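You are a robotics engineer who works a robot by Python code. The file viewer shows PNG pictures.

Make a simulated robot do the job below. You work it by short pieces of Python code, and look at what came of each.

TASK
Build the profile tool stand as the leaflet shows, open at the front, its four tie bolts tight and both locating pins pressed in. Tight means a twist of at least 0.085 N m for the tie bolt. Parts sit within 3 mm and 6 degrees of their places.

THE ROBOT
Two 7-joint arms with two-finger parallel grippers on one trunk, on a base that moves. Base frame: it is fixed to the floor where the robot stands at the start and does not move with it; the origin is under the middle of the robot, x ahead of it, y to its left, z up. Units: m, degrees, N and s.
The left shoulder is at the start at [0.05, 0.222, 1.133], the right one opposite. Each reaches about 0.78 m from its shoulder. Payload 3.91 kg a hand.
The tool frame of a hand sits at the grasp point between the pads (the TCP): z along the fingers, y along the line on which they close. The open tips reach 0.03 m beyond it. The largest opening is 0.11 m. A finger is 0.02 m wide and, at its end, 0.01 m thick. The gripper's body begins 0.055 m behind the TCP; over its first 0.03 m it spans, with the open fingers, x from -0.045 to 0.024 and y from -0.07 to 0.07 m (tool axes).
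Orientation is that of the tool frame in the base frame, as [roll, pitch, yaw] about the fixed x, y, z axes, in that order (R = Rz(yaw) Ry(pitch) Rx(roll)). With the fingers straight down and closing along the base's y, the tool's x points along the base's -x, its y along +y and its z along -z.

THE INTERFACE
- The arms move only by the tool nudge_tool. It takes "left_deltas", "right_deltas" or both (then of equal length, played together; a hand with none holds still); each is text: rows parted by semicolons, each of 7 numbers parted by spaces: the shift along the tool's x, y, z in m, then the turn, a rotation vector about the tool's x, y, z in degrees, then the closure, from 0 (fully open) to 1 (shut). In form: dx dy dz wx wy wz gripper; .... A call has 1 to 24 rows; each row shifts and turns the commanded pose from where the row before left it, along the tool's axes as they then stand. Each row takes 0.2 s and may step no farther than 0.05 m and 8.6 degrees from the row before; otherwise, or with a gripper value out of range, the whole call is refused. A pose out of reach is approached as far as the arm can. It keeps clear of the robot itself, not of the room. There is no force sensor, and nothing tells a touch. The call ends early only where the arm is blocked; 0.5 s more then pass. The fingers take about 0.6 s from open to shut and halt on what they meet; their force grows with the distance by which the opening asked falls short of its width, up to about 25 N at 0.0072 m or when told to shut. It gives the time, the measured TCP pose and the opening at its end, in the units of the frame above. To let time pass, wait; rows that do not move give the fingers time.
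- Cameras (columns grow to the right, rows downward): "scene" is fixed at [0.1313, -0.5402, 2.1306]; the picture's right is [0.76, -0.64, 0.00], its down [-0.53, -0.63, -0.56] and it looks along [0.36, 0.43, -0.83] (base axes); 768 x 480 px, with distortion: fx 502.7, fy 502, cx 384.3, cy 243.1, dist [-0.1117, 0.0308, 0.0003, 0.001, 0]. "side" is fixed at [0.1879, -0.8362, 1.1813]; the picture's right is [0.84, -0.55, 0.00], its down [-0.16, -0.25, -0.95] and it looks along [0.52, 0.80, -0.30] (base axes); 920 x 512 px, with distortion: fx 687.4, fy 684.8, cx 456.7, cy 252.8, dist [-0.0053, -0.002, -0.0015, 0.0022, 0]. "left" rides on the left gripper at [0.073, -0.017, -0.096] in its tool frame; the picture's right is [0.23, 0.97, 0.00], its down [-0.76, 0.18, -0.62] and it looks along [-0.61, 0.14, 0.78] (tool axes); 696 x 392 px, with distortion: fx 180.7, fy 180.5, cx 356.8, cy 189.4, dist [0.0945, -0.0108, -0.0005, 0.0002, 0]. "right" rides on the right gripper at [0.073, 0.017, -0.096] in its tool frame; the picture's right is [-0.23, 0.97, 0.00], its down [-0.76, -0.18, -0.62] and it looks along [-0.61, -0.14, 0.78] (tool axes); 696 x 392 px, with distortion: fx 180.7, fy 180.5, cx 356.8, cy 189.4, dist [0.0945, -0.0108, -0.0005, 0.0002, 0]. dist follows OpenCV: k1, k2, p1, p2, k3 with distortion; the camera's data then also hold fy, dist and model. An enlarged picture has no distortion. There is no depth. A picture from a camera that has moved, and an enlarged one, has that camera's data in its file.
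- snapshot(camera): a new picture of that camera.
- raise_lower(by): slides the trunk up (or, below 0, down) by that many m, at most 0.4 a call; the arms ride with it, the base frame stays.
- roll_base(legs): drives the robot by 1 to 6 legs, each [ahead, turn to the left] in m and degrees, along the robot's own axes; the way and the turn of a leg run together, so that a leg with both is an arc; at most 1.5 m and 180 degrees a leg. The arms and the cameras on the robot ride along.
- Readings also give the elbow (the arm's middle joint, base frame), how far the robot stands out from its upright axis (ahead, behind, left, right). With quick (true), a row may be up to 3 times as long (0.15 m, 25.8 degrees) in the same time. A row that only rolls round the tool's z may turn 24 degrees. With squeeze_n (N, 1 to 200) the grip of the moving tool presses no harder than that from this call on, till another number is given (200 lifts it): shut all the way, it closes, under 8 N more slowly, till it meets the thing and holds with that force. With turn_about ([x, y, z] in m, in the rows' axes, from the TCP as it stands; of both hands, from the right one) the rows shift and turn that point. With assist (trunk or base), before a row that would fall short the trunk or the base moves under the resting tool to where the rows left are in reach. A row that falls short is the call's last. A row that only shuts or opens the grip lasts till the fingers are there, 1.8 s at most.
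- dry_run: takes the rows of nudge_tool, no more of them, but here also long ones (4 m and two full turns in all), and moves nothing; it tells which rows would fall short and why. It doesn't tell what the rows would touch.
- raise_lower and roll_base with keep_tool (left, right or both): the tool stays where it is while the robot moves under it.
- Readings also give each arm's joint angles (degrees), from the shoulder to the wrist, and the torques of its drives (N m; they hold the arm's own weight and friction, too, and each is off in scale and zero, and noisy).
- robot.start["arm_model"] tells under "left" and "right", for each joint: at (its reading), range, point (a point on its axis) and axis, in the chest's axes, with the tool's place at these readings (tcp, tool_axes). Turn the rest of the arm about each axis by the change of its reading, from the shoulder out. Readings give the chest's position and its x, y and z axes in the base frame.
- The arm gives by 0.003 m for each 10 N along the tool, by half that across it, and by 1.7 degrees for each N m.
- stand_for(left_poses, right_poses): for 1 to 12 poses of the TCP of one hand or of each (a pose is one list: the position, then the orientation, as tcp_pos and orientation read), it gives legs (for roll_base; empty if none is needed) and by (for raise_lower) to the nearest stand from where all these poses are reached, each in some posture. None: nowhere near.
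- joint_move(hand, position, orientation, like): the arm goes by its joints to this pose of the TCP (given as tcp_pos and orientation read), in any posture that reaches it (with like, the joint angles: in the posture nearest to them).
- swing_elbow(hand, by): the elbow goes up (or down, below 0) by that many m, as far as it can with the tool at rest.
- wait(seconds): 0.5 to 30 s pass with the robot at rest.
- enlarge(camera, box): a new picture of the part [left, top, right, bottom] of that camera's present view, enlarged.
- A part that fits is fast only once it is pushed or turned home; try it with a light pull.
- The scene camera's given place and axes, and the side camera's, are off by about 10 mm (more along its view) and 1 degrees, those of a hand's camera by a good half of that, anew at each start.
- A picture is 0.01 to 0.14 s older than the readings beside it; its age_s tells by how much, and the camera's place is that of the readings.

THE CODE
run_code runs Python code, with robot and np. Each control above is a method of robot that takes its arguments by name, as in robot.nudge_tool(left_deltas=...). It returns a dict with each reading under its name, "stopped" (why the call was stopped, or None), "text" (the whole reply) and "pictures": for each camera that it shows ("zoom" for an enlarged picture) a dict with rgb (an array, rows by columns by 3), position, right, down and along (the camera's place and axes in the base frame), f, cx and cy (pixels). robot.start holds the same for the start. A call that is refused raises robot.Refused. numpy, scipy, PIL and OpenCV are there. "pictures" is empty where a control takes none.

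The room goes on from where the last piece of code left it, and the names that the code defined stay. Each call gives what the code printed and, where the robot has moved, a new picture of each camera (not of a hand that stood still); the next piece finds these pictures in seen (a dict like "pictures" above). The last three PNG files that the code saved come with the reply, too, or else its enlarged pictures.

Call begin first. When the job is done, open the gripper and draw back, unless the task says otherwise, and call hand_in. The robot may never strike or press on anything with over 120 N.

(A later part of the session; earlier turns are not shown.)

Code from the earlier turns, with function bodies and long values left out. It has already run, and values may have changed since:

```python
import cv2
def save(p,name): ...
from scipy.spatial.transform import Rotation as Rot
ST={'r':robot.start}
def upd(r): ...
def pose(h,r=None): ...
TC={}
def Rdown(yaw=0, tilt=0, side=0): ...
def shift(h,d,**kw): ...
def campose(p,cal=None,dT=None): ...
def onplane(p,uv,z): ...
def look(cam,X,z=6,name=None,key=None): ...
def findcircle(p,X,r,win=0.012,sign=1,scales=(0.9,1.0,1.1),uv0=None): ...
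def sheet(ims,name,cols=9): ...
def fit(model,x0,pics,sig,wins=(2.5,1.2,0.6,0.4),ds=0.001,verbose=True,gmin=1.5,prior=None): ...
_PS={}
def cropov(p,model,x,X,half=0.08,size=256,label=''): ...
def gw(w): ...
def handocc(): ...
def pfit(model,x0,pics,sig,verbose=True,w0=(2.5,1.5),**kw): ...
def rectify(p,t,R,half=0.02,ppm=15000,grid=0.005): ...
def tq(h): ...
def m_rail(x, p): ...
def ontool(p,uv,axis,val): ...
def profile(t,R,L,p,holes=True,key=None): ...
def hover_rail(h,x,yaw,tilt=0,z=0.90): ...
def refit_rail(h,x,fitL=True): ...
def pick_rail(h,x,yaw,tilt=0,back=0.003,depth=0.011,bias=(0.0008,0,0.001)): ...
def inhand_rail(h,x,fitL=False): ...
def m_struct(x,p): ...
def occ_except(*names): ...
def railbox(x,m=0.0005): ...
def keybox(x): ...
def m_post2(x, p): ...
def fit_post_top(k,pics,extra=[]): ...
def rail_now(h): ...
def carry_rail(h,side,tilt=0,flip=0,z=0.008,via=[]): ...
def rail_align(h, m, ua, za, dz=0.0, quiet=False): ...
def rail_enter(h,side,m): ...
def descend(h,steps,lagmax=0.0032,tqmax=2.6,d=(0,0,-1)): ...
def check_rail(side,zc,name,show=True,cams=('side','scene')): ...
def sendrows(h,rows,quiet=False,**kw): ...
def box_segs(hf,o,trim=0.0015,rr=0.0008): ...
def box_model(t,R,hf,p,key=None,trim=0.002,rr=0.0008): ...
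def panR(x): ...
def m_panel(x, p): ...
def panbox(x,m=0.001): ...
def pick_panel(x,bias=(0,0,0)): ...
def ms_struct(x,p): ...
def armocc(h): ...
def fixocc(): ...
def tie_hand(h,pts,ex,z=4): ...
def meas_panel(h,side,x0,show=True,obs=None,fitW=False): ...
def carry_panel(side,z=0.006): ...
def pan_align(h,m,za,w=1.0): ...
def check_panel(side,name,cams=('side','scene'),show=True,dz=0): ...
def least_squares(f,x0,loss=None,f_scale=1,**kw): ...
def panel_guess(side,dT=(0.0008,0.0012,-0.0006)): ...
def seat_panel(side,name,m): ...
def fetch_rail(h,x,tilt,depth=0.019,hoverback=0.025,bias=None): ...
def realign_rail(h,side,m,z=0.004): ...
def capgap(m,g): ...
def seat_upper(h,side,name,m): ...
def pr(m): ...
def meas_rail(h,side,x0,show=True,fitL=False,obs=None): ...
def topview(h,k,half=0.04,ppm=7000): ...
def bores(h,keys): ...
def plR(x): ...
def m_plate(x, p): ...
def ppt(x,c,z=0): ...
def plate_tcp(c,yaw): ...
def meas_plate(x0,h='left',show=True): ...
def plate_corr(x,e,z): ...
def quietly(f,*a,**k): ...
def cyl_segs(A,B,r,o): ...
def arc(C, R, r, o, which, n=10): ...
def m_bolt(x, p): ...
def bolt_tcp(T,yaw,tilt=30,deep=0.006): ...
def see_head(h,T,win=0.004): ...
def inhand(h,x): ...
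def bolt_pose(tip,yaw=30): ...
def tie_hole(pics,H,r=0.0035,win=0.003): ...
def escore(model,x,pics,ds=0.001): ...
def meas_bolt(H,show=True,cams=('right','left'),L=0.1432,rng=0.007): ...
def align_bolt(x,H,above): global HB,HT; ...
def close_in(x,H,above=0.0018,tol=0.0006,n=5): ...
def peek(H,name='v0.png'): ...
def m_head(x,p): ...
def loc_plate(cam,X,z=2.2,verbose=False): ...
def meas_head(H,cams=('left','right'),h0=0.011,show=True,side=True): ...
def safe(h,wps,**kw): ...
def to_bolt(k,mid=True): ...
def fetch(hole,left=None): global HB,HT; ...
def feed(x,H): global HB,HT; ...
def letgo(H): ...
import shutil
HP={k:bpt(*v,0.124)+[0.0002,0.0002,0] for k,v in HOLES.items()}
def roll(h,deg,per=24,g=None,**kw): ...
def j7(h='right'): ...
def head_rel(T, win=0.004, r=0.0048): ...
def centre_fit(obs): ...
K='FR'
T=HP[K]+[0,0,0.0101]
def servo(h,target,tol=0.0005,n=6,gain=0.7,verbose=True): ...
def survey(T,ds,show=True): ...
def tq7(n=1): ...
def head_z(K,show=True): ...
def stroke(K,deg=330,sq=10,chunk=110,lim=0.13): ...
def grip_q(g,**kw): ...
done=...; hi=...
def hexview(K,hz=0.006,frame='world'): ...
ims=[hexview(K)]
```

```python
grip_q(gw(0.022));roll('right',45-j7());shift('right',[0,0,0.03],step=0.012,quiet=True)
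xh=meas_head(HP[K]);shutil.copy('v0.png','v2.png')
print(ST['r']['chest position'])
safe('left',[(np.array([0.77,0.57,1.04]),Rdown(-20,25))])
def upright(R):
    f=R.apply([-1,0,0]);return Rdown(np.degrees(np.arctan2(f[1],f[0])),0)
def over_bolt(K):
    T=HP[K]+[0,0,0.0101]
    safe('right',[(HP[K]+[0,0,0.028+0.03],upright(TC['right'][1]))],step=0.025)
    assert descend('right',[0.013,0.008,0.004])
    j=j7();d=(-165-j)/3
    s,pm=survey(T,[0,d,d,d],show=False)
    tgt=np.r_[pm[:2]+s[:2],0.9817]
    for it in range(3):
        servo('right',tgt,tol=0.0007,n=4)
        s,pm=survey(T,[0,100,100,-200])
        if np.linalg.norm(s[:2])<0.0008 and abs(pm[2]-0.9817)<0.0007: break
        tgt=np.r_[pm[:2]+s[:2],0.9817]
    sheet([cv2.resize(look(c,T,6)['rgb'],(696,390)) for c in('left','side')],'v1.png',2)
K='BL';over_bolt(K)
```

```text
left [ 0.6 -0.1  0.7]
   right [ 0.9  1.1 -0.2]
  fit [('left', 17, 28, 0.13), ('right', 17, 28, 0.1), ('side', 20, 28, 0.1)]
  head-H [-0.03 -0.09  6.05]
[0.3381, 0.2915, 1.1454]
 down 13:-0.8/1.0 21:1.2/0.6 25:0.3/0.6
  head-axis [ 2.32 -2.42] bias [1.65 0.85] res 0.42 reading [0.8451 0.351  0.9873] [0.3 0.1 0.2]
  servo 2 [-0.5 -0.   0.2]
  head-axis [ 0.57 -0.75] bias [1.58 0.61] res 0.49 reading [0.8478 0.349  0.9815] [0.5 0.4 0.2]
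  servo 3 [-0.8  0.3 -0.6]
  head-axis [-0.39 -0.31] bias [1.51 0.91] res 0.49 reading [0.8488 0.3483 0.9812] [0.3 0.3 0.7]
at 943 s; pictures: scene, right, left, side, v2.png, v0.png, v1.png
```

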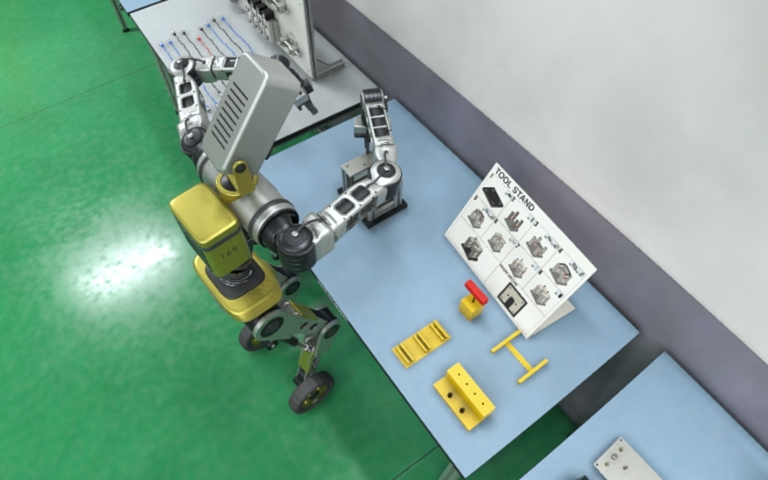

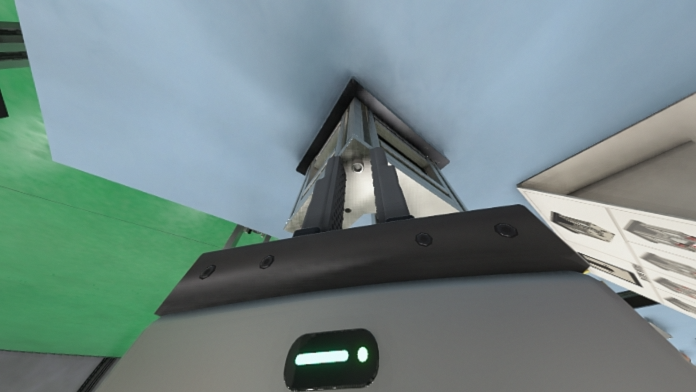

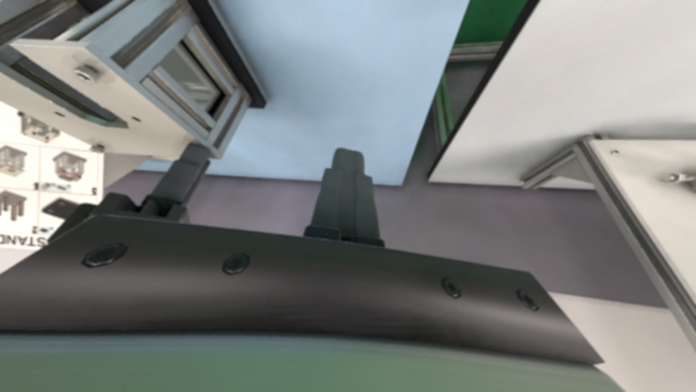

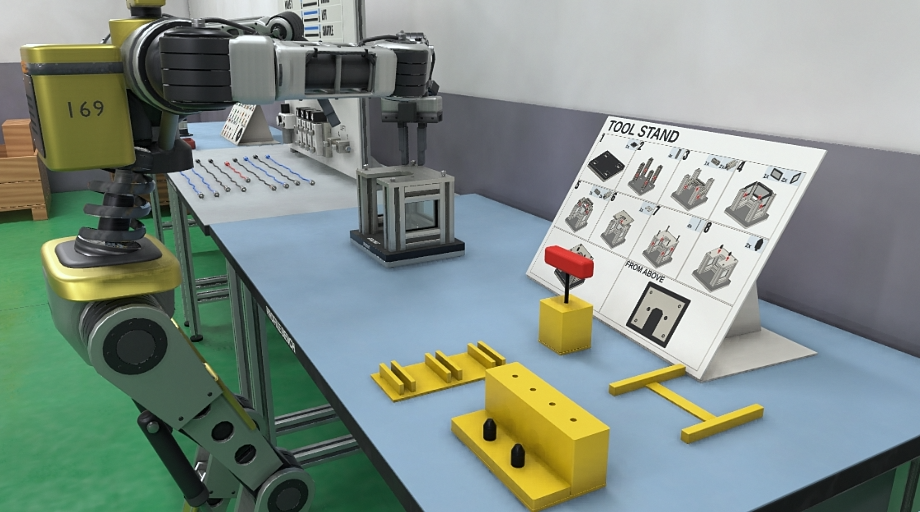

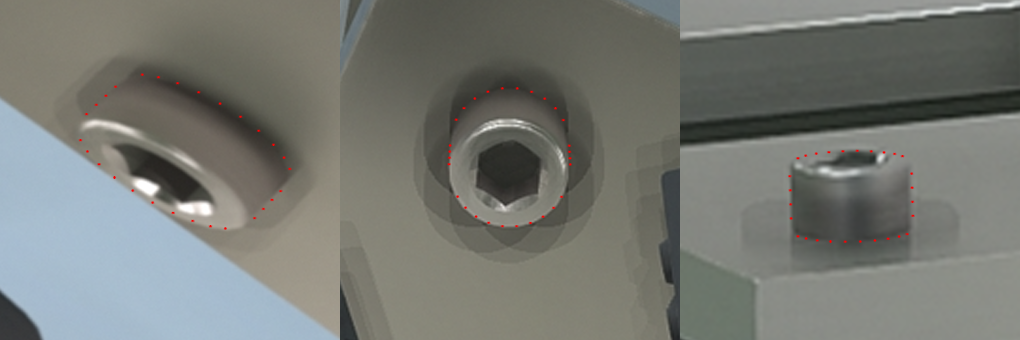

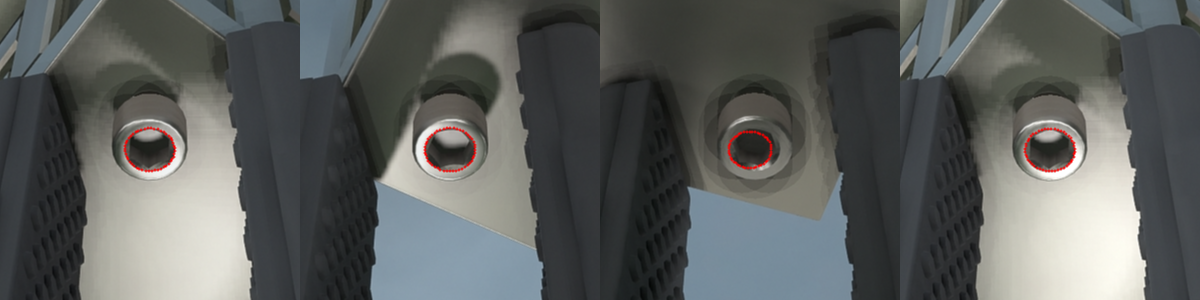

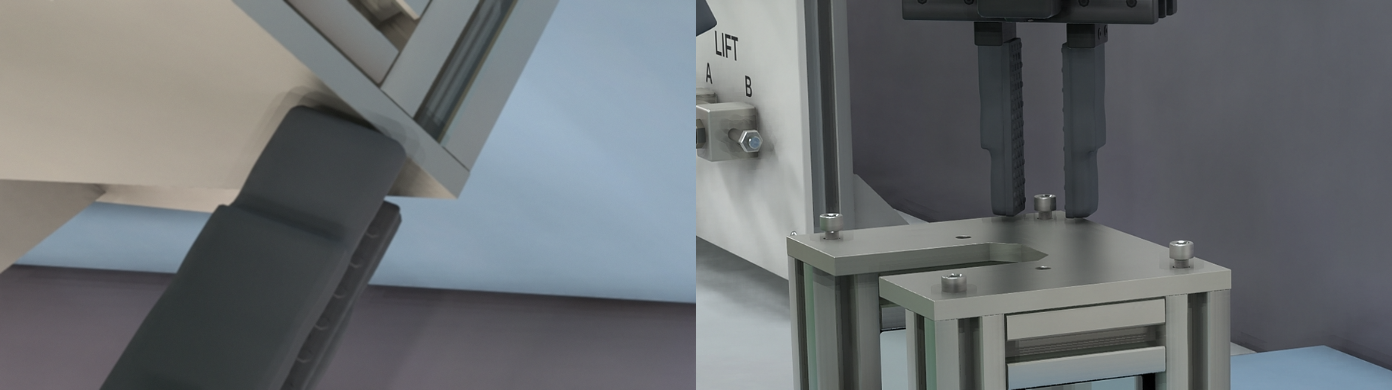

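```python
def run_down(K):
    head_z.ims=[]
    if abs(j7()+165)>2: roll('right',-165-j7())
    for i in range(4):
        z,ok=stroke(K)
        if not ok: break
    if ok: z,ok=stroke(K,deg=240,chunk=40)
    sheet(head_z.ims,'v0.png',5);return ok
ok=run_down(K)
```

```text
stroke 330 0.06/0.9 -0.02/1.1 -0.03/2.9 head 9.28 reading [0.8479 0.3481 0.9819]
  stroke 330 0.05/2.8 0.04/2.9 -0.03/4.7 head 8.39 reading [0.8483 0.3496 0.981 ]
  stroke 330 0.04/2.0 0.04/2.5 -0.03/4.8 head 6.36 reading [0.849  0.3482 0.9818]
  stroke 330 0.07/2.0 0.03/2.2 -0.01/4.2 head 5.33 reading [0.8473 0.348  0.9813]
  stroke 240 0.01/0.4 0.06/0.7 0.10/0.9 0.09/0.7 0.00/0.9 0.01/1.3 head 6.28 reading [0.8479 0.3499 0.9812]
at 996 s; pictures: scene, side, v0.png
```

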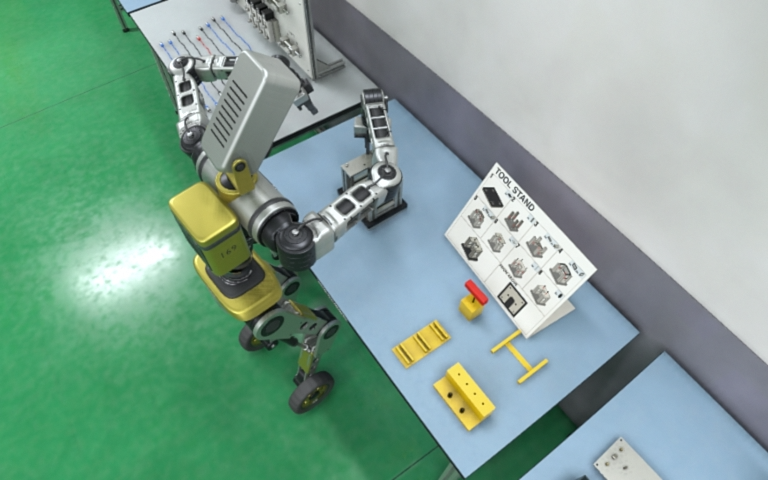

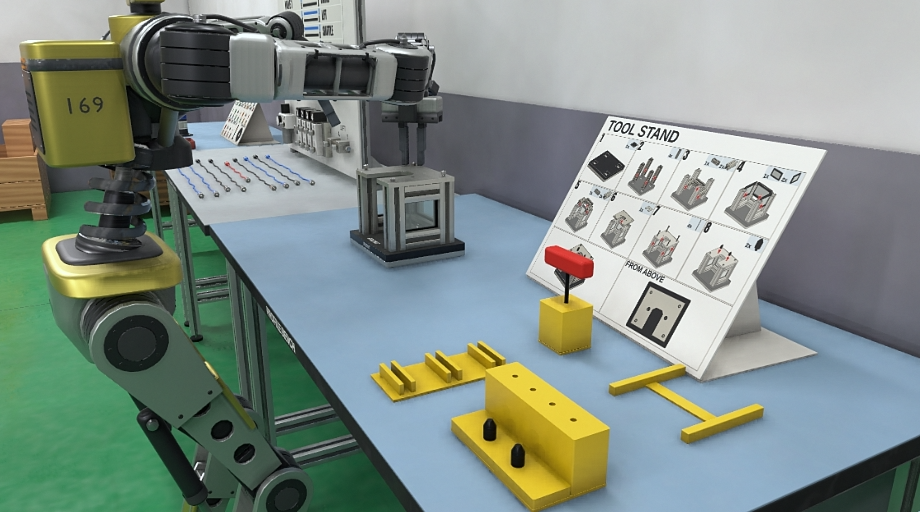

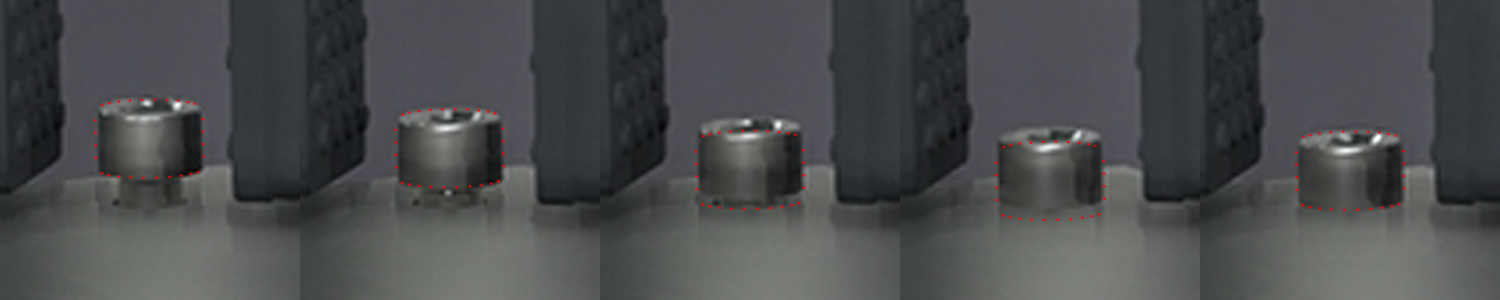

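```python
def leave_bolt(K):
    grip_q(gw(0.022));shift('right',[0,0,0.03],step=0.012,quiet=True);roll('right',45-j7())
    xh=meas_head(HP[K]);shutil.copy('v0.png','v2.png')
leave_bolt(K)
K='FL';over_bolt(K)
```

```text
left [1.3 0.3 1.4]
   right [-0.3 -0.3  0.2]
  fit [('left', 25, 28, 0.07), ('right', 17, 28, 0.13), ('side', 14, 28, 0.2)]
  head-H [0.13 0.08 6.32]
 down 13:-0.4/1.0 21:0.1/0.5 25:-0.0/0.5
  head-axis [ 3.12 -3.19] bias [1.32 0.88] res 0.56 reading [0.7447 0.3602 0.9869] [0.2 0.1 0.4]
  servo 3 [ 0.7 -0.7 -1.5]
  head-axis [-0.05 -0.71] bias [1.32 0.95] res 0.33 reading [0.7487 0.3566 0.9836] [1.  0.7 0.3]
  servo 1 [0.1 0.5 0. ]
  head-axis [ 0.22 -0.95] bias [1.64 0.79] res 0.56 reading [0.748  0.3566 0.981 ] [0.7 0.7 0.9]
  servo 3 [ 0.2  1.  -0.2]
  head-axis [-0.22  0.89] bias [1.26 1.04] res 0.6 reading [0.7484 0.3549 0.982 ] [0.2 0.2 0.1]
at 1029 s; pictures: scene, right, side, v2.png, v0.png, v1.png
```

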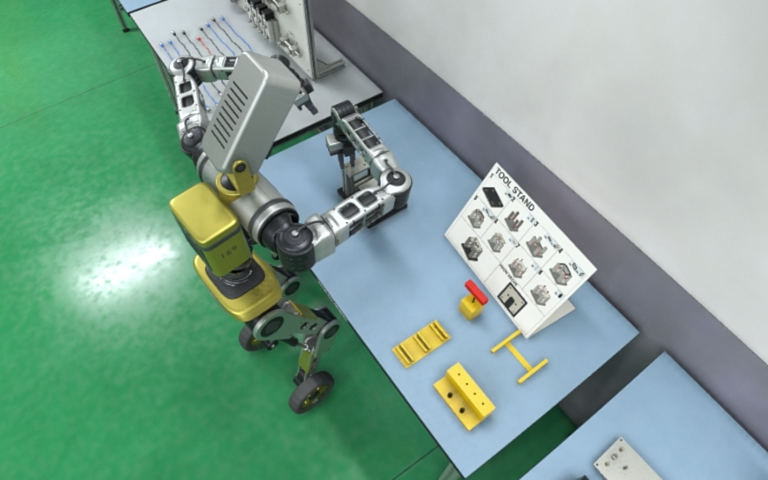

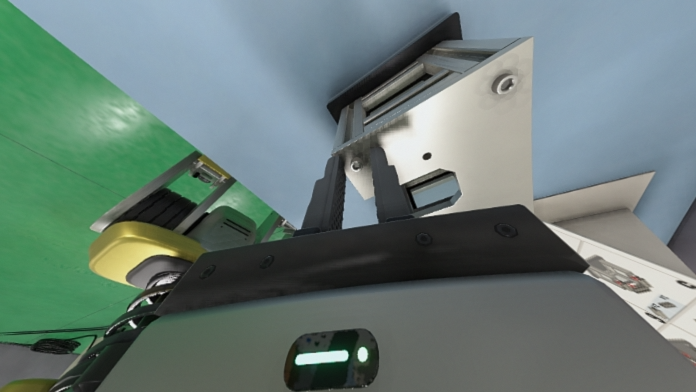

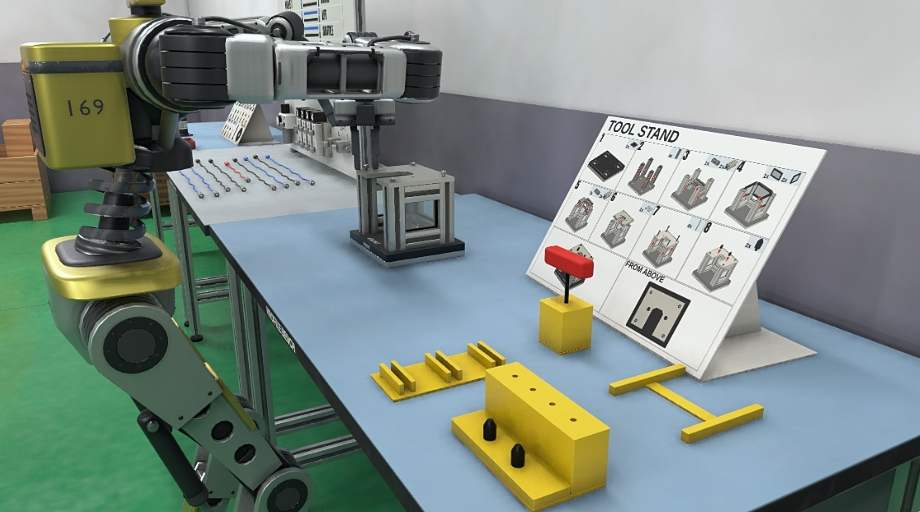

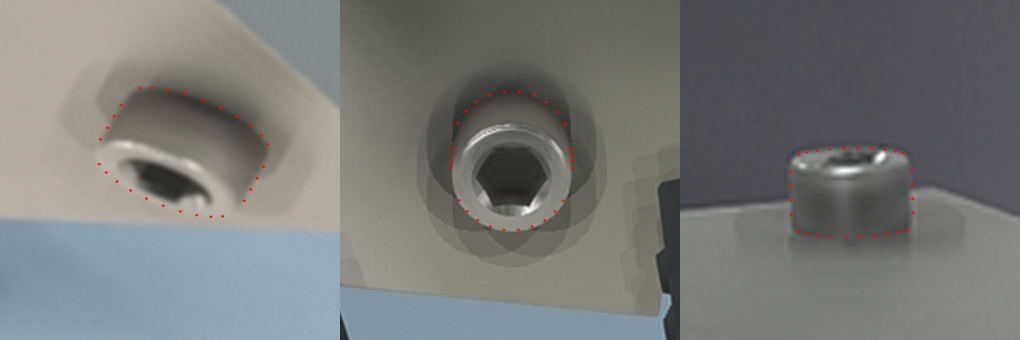

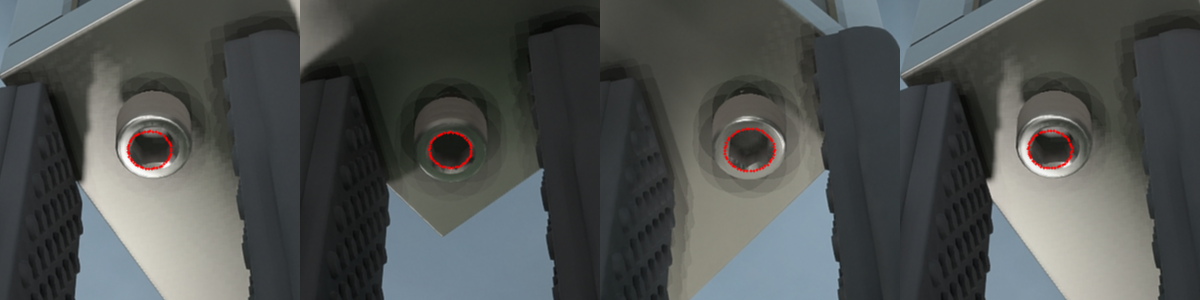

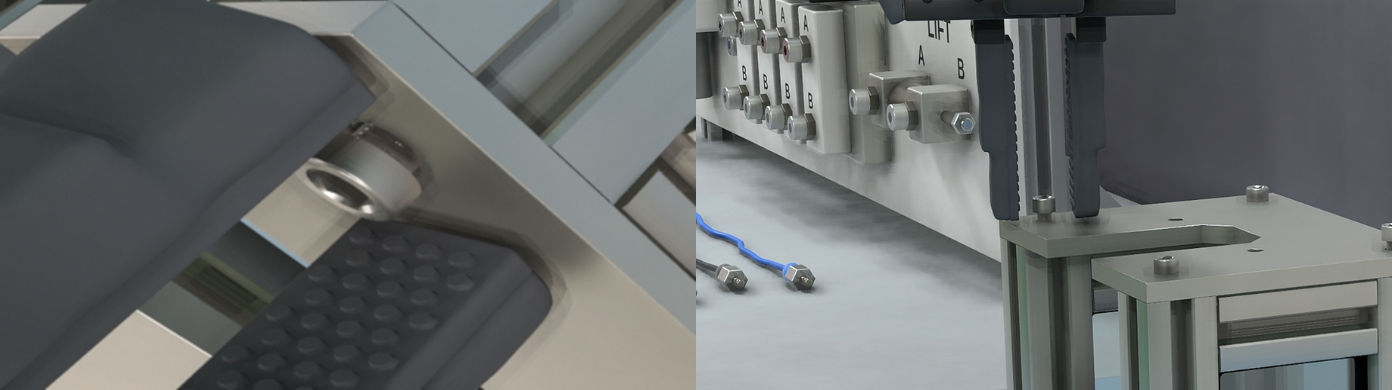

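```python
shift('right',[0,0.0006,0],quiet=True);print(pose('right')[0])
ok=run_down(K)
```

```text
[0.748  0.3564 0.9819]
  stroke 330 -0.02/3.4 0.02/3.4 0.02/3.1 head 9.26 reading [0.7473 0.3553 0.9834]
  stroke 330 0.05/0.4 -0.04/4.4 0.05/2.4 head 8.35 reading [0.7479 0.3553 0.9818]
  stroke 330 0.05/1.5 0.05/1.9 0.03/2.1 head 6.25 reading [0.7474 0.3562 0.9822]
  stroke 330 0.04/1.3 -0.03/2.9 0.03/1.4 head 5.21 reading [0.7482 0.3557 0.9826]
  stroke 240 0.05/0.9 -0.01/0.3 -0.05/0.7 0.08/1.5 0.08/0.7 -0.02/0.6 head 4.97 reading [0.7488 0.3573 0.9826]
at 1082 s; pictures: scene, side, v0.png
```

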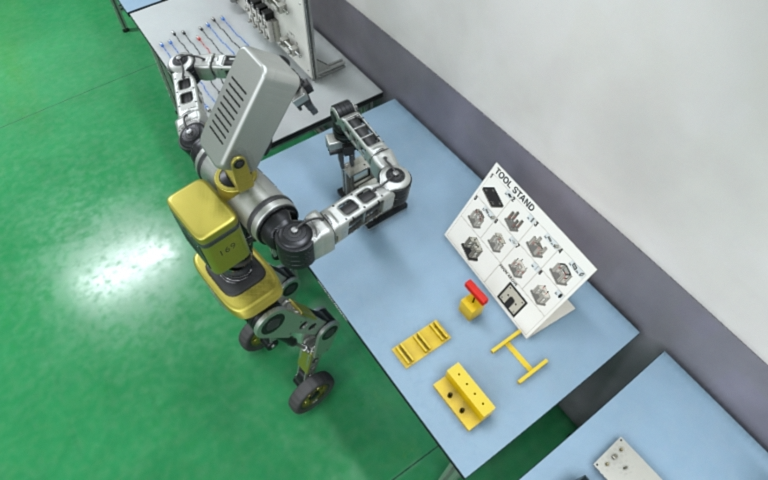

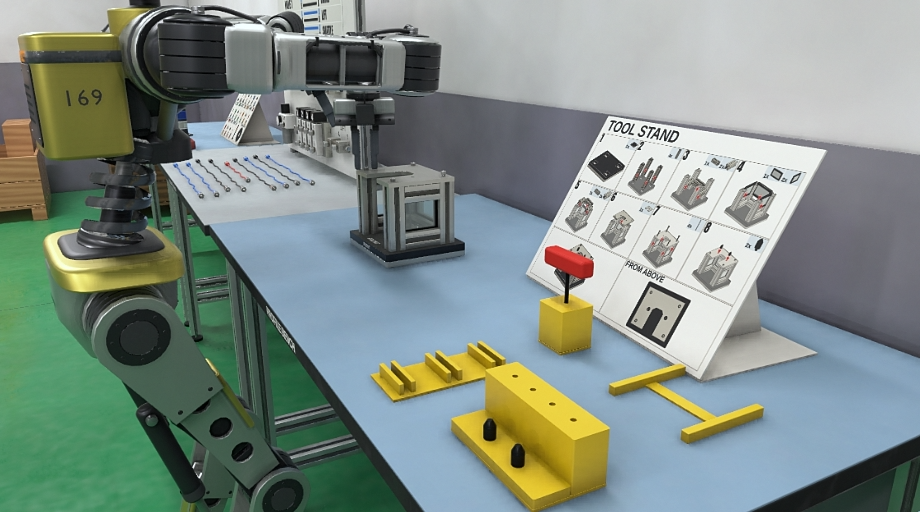

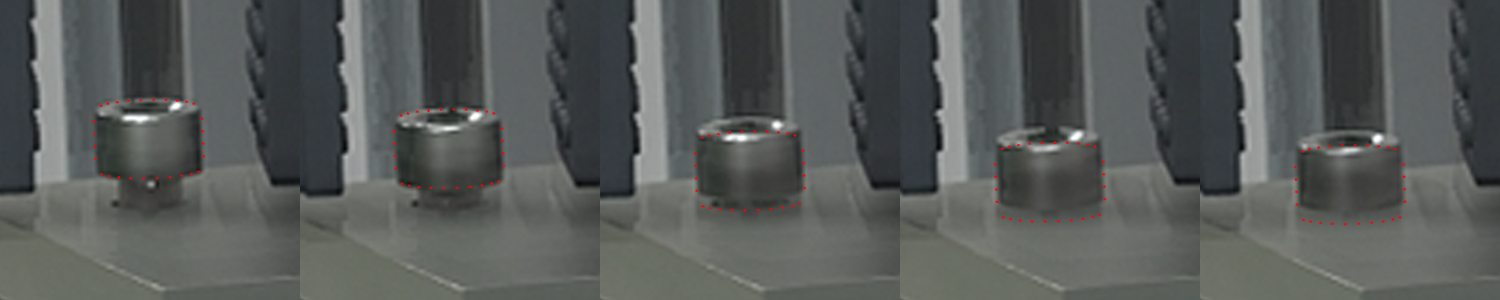

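```python
leave_bolt(K)
print(ST['r']['text'][-420:])
```

```text
left [ 1.9 -0.4 -0.4]
   right [-0.2  0.8  0.3]
  fit [('left', 20, 28, 0.07), ('right', 18, 28, 0.15), ('side', 19, 28, 0.25)]
  head-H [0.02 0.19 5.91]
 44.6]
right_joint torques: [18.12, -0.55, 4.25, 0.31, 0.07, 0.03, 0.06]
right_elbow: [0.6923, 0.08, 1.1362]
right joints allow a turn about the tool's z of: [130.0, -210.0]
trunk travel left (down, up): [-0.403, 0.08]
robot x, y, heading: [0.3389, 0.2919, 2.0]
stands out: [0.465, 0.293, 0.561, 0.293]
chest position: [0.3371, 0.2919, 1.1611]
chest axes: [[0.9994, 0.0335, 0.0], [-0.0335, 0.9994, 0.0], [0.0, 0.0, 1.0]]
at 1086 s; pictures: scene, right, side, v0.png, v2.png
```

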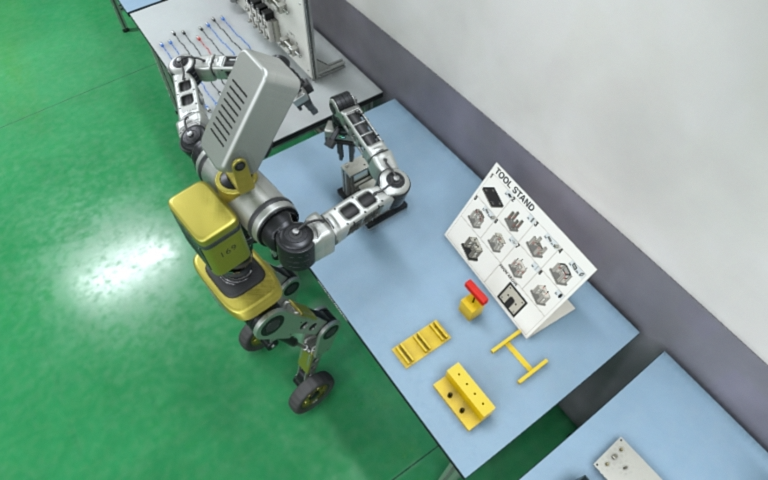

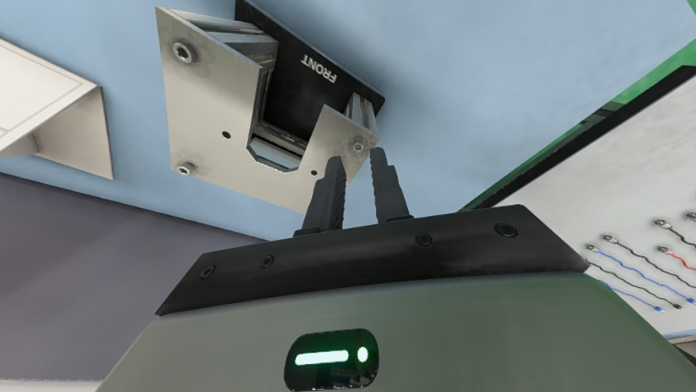

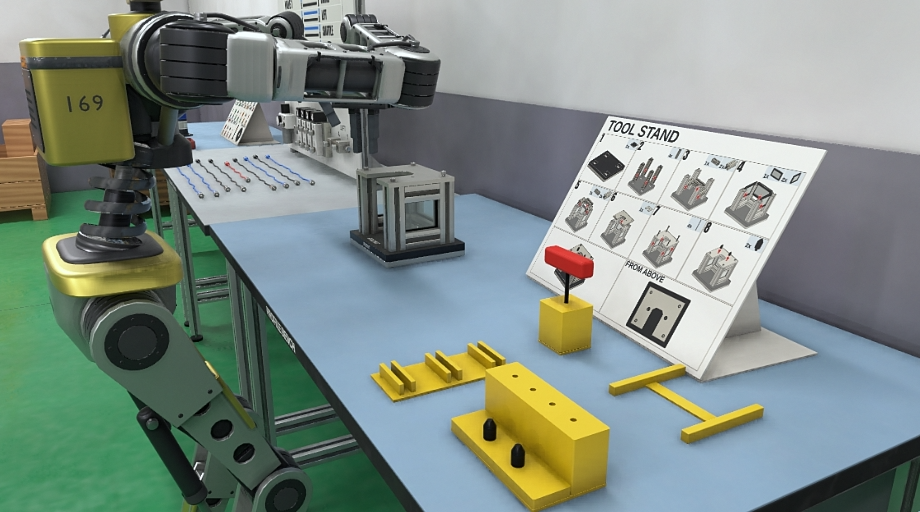

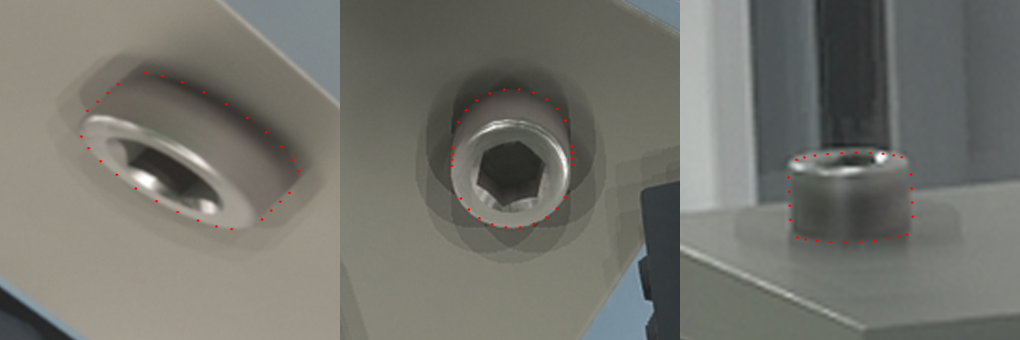

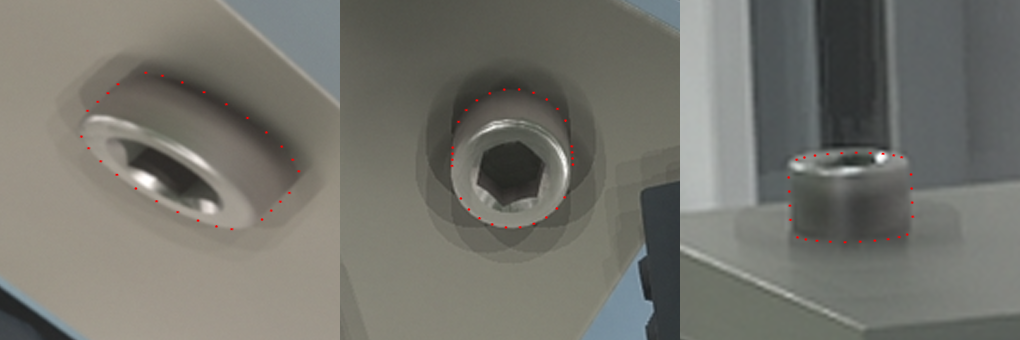

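```python
K='BR';safe('right',[(HP[K]+[0,0,0.028+0.03],upright(TC['right'][1]))],step=0.025)
safe('left',[(np.array([0.79,0.44,1.035]),Rdown(-30,25))])
over_bolt(K);shutil.copy('v0.png','v2.png')
if abs(pose('right')[0][2]-0.9817)<0.0013: ok=run_down(K)
```

```text
down 13:-0.8/0.5 21:0.7/0.3 25:-1.1/0.4
  head-axis [ 4.21 -2.11] bias [1.03 1.09] res 0.74 reading [0.8338 0.221  0.9866] [0.4 0.3 0.4]
  servo 3 [ 0.5  0.9 -1. ]
  head-axis [0.29 0.77] bias [1.65 1.22] res 0.47 reading [0.8374 0.2182 0.9814] [0.2 0.2 0.8]
  servo 3 [-0.2 -0.8 -0.2]
  head-axis [0.36 0.1 ] bias [1.52 1.12] res 0.44 reading [0.8375 0.2194 0.9816] [0.4 0.5 0.3]
  stroke 330 -0.05/4.0 0.03/1.7 0.04/2.0 head 9.33 reading [0.838  0.2191 0.9825]
  stroke 330 0.06/1.0 0.06/1.0 0.03/2.8 head 8.36 reading [0.8369 0.2186 0.9822]
  stroke 330 0.03/1.1 0.02/1.9 0.04/1.9 head 6.40 reading [0.8374 0.2191 0.9828]
  stroke 330 0.05/1.9 0.06/1.0 -0.03/2.7 head 5.25 reading [0.838  0.2191 0.9826]
  stroke 240 -0.05/0.7 0.03/0.7 0.06/1.0 0.07/1.6 -0.02/1.3 0.07/1.0 head 5.05 reading [0.8378 0.2189 0.9827]
at 1161 s; pictures: scene, right, left, side, v1.png, v2.png, v0.png
```

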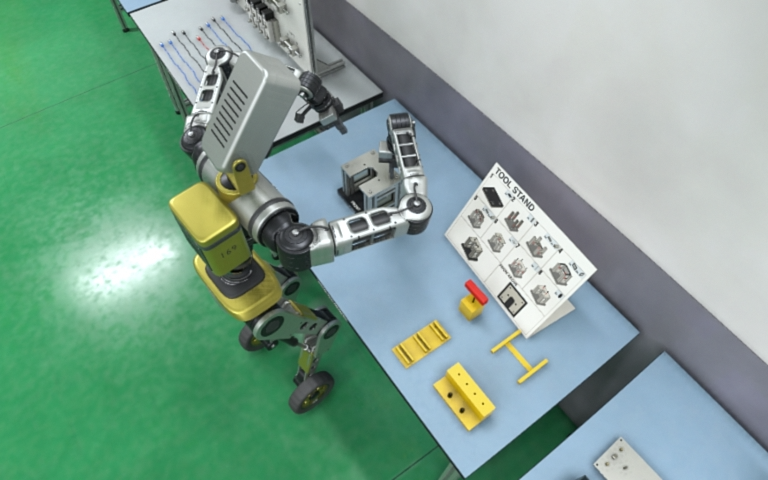

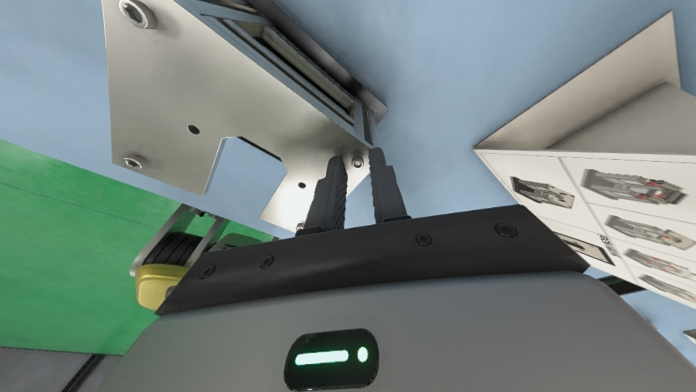

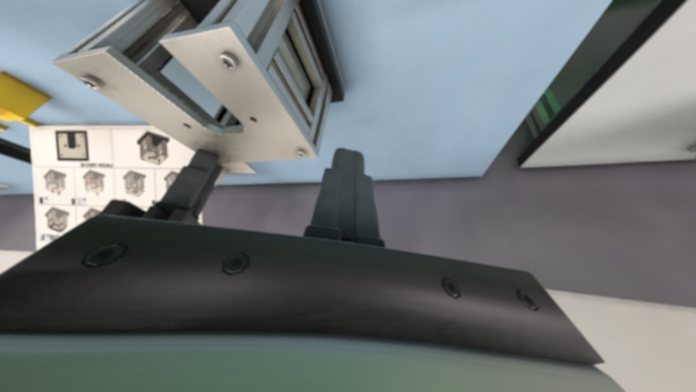

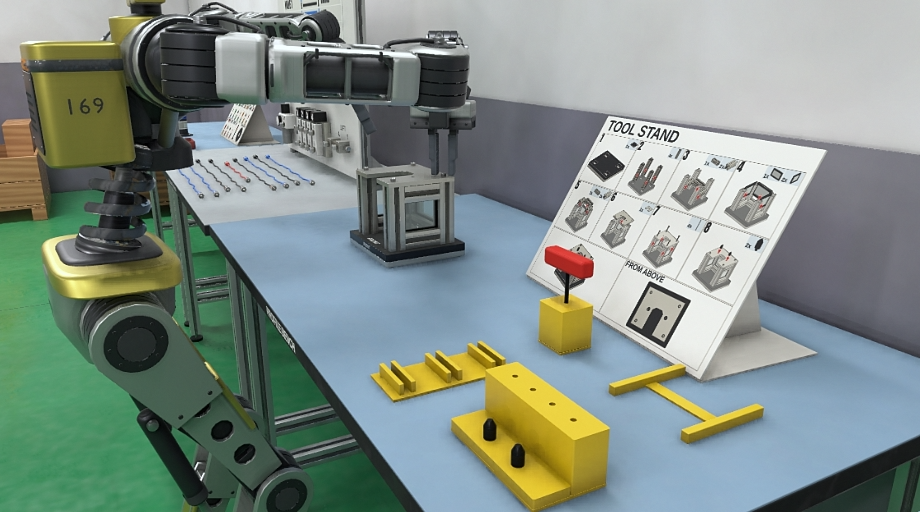

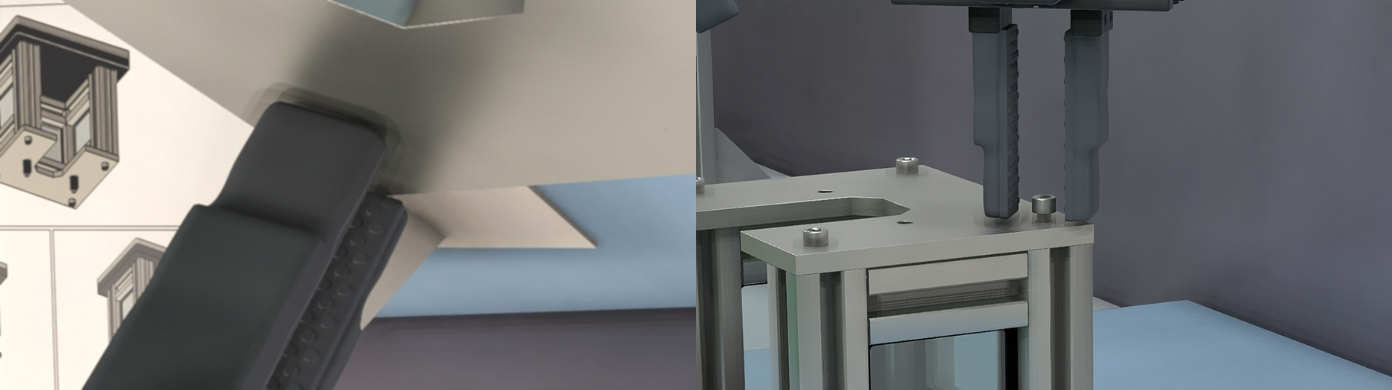

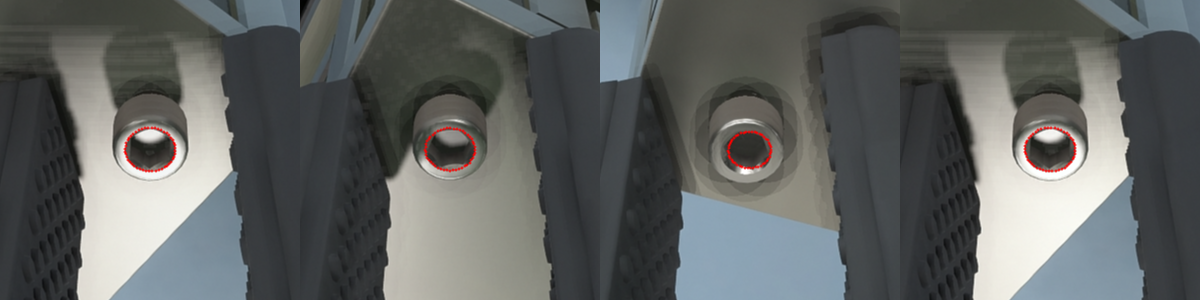

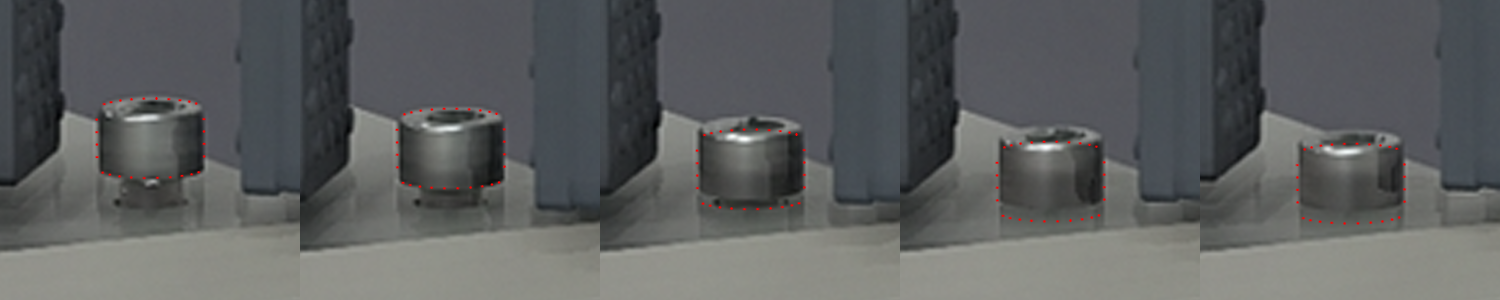

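```python
leave_bolt(K)
def hexpts(X,a,rf=0.0025):
    r=rf/np.cos(np.pi/6);t=np.radians(a)+np.arange(7)*np.pi/3;return X+np.c_[r*np.cos(t),r*np.sin(t),0*t]
def m_hex(x,p):
    # centre xy, z of the socket's rim, vertex angle (rad), flat radius
    X=np.array(x[:3]);P=hexpts(X-[0,0,0.0004],np.degrees(x[3]),x[4]);o=campose(p)[0]
    s=[(P[i]*0.85+P[i+1]*0.15,P[i]*0.15+P[i+1]*0.85) for i in range(6)]
    return np.array(s),[]
def meas_hex(K,cam='right',hz=0.006):
    T=HP[K]+[0,0,hz];p=look(cam,T,6);p['occ']=[]
    uv,sc,s,e=findcircle(p,T,0.003,0.004,scales=(0.92,1.0,1.08));X=onplane(p,uv,T[2])
    best=max(((escore(m_hex,np.r_[X+[a,b,0],np.radians(t),0.00255],[p],ds=0.0003),t,a,b) for t in range(0,60,3) for a in(-3e-4,0,3e-4) for b in(-3e-4,0,3e-4)))
    x0=np.r_[X+[best[2],best[3],0],np.radians(best[1]),0.00255];_PS.clear()
    x=fit(m_hex,x0,[p],[0.0005,0.0005,0,0.1,0.0002],wins=(0.4,0.3,0.2),ds=0.0002,verbose=False,gmin=0.8);_PS.clear()
    im=rectify(p,x[:3]-[0,0,0.0004],Rot.identity(),half=0.006,ppm=25000,grid=0)
    for q in hexpts(np.zeros(3),np.degrees(x[3]),x[4])[:6]: cv2.circle(im,(int((0.006-q[1])*25000),int((0.006-q[0])*25000)),2,(255,0,0),-1)
    return np.degrees(x[3])%60,x,im
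HEX={};ims=[]
for k in ['BR','FR','FL','BL']:
    if k!='BR':
        if k=='FL': safe('left',[(np.array([0.77,0.57,1.04]),Rdown(-20,25))])
        safe('right',[(HP[k]+[0,0,0.028+0.03],Rdown(20,0))],step=0.03)
    a,xx,im=meas_hex(k);HEX[k]=a;ims.append(im);print(k,round(a,1),np.round((xx[:3]-HP[k])*1000,1),round(xx[4]*2000,2))
sheet(ims,'v0.png',4)
```

```text
left [ 1.6 -0.2  2.6]
   right [-0.8  0.  -0.2]
  fit [('left', 22, 28, 0.08), ('right', 16, 28, 0.1), ('side', 17, 28, 0.14)]
  head-H [ 0.16 -0.17  6.1 ]
BR 7.4 [ 0.7 -0.3  6. ] 5.19
FR 15.9 [ 0.4 -0.6  6. ] 5.17
FL 11.5 [1.3 0.  6. ] 5.18
BL 31.3 [-0.9 -0.3  6. ] 5.21
at 1170 s; pictures: scene, right, left, side, v2.png, v0.png
```

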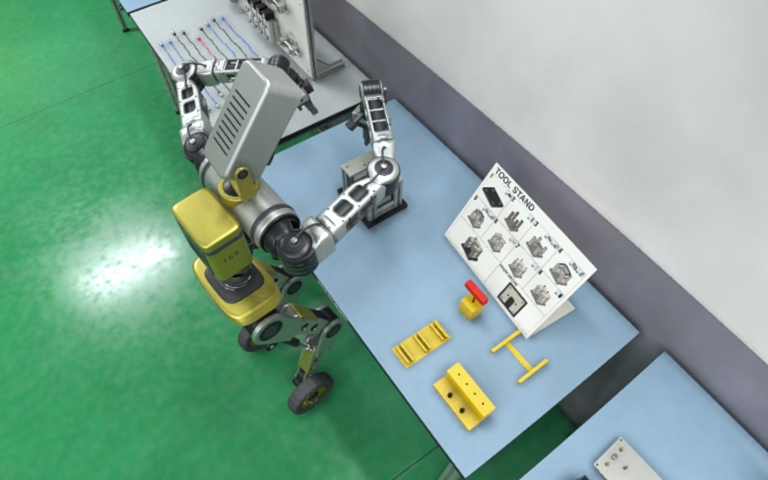

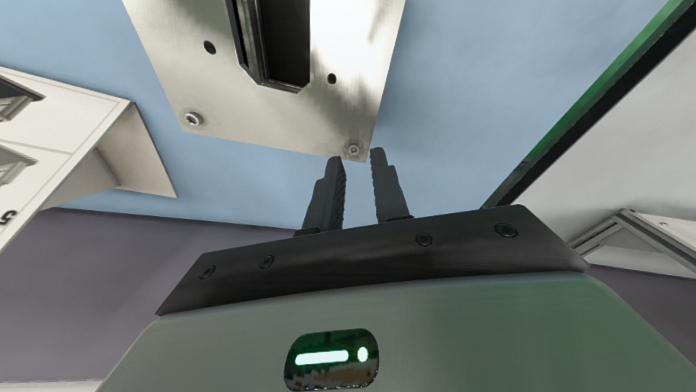

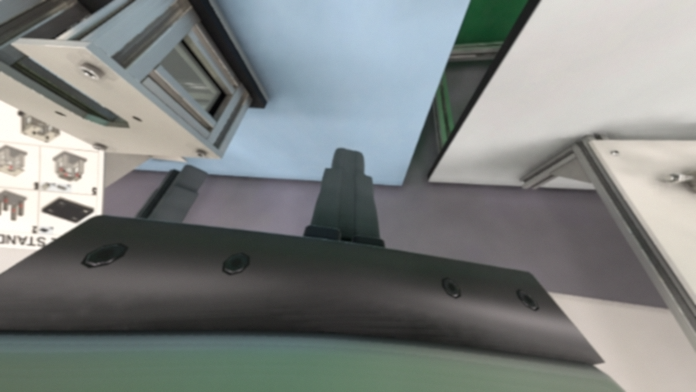

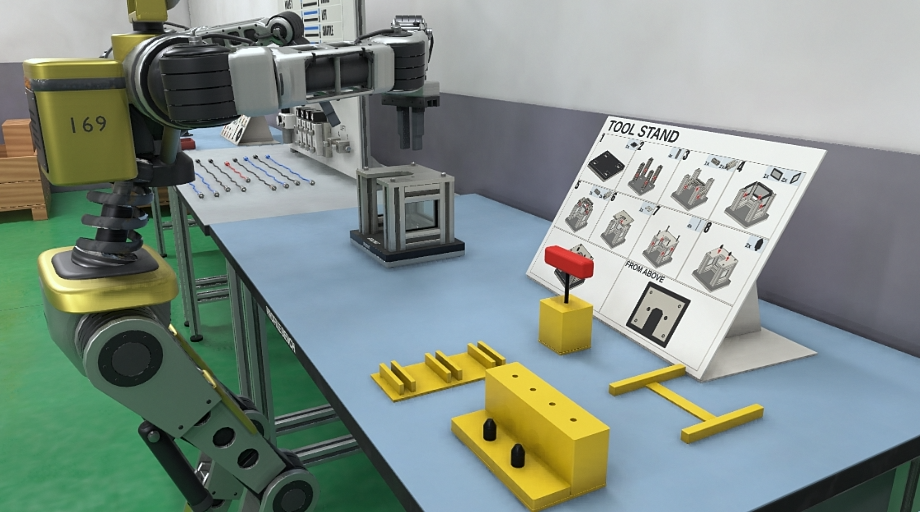

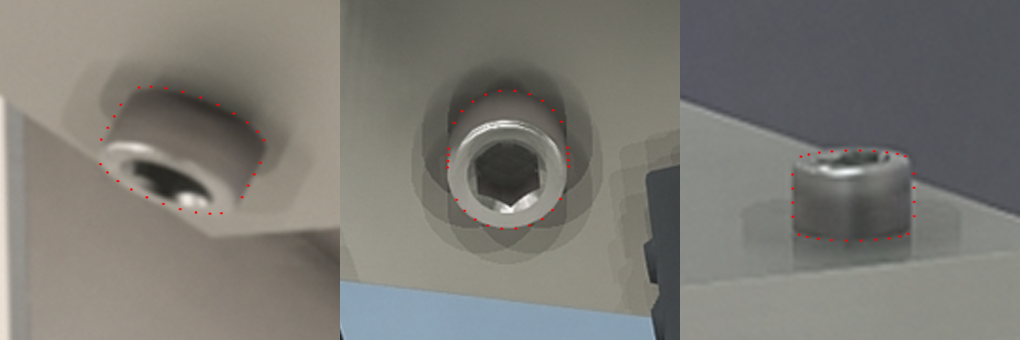

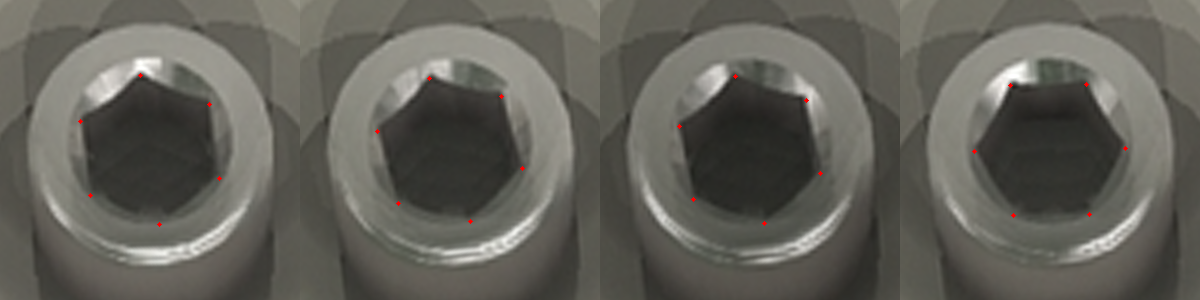

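```python
safe('right',[(np.array([0.80,0.25,1.06]),Rdown(0,0)),(np.array([0.76,0.0,1.06]),Rdown(-45,0)),(np.array([0.76,-0.17,1.04]),Rdown(-90,0))],step=0.035)
KX=np.array([0.78,-0.2,0.90])
ps=[look('right',KX,2.5,key='kr'),look('side',KX-[0,0,0.02],4,key='ks'),look('scene',KX-[0,0,0.02],6,key='kc')]
save(ps[0],'v0.png');save(ps[1],'v1.png');save(ps[2],'v2.png');print(j7())
```

```text
104.2
at 1175 s; pictures: scene, right, side, v0.png, v1.png, v2.png
```

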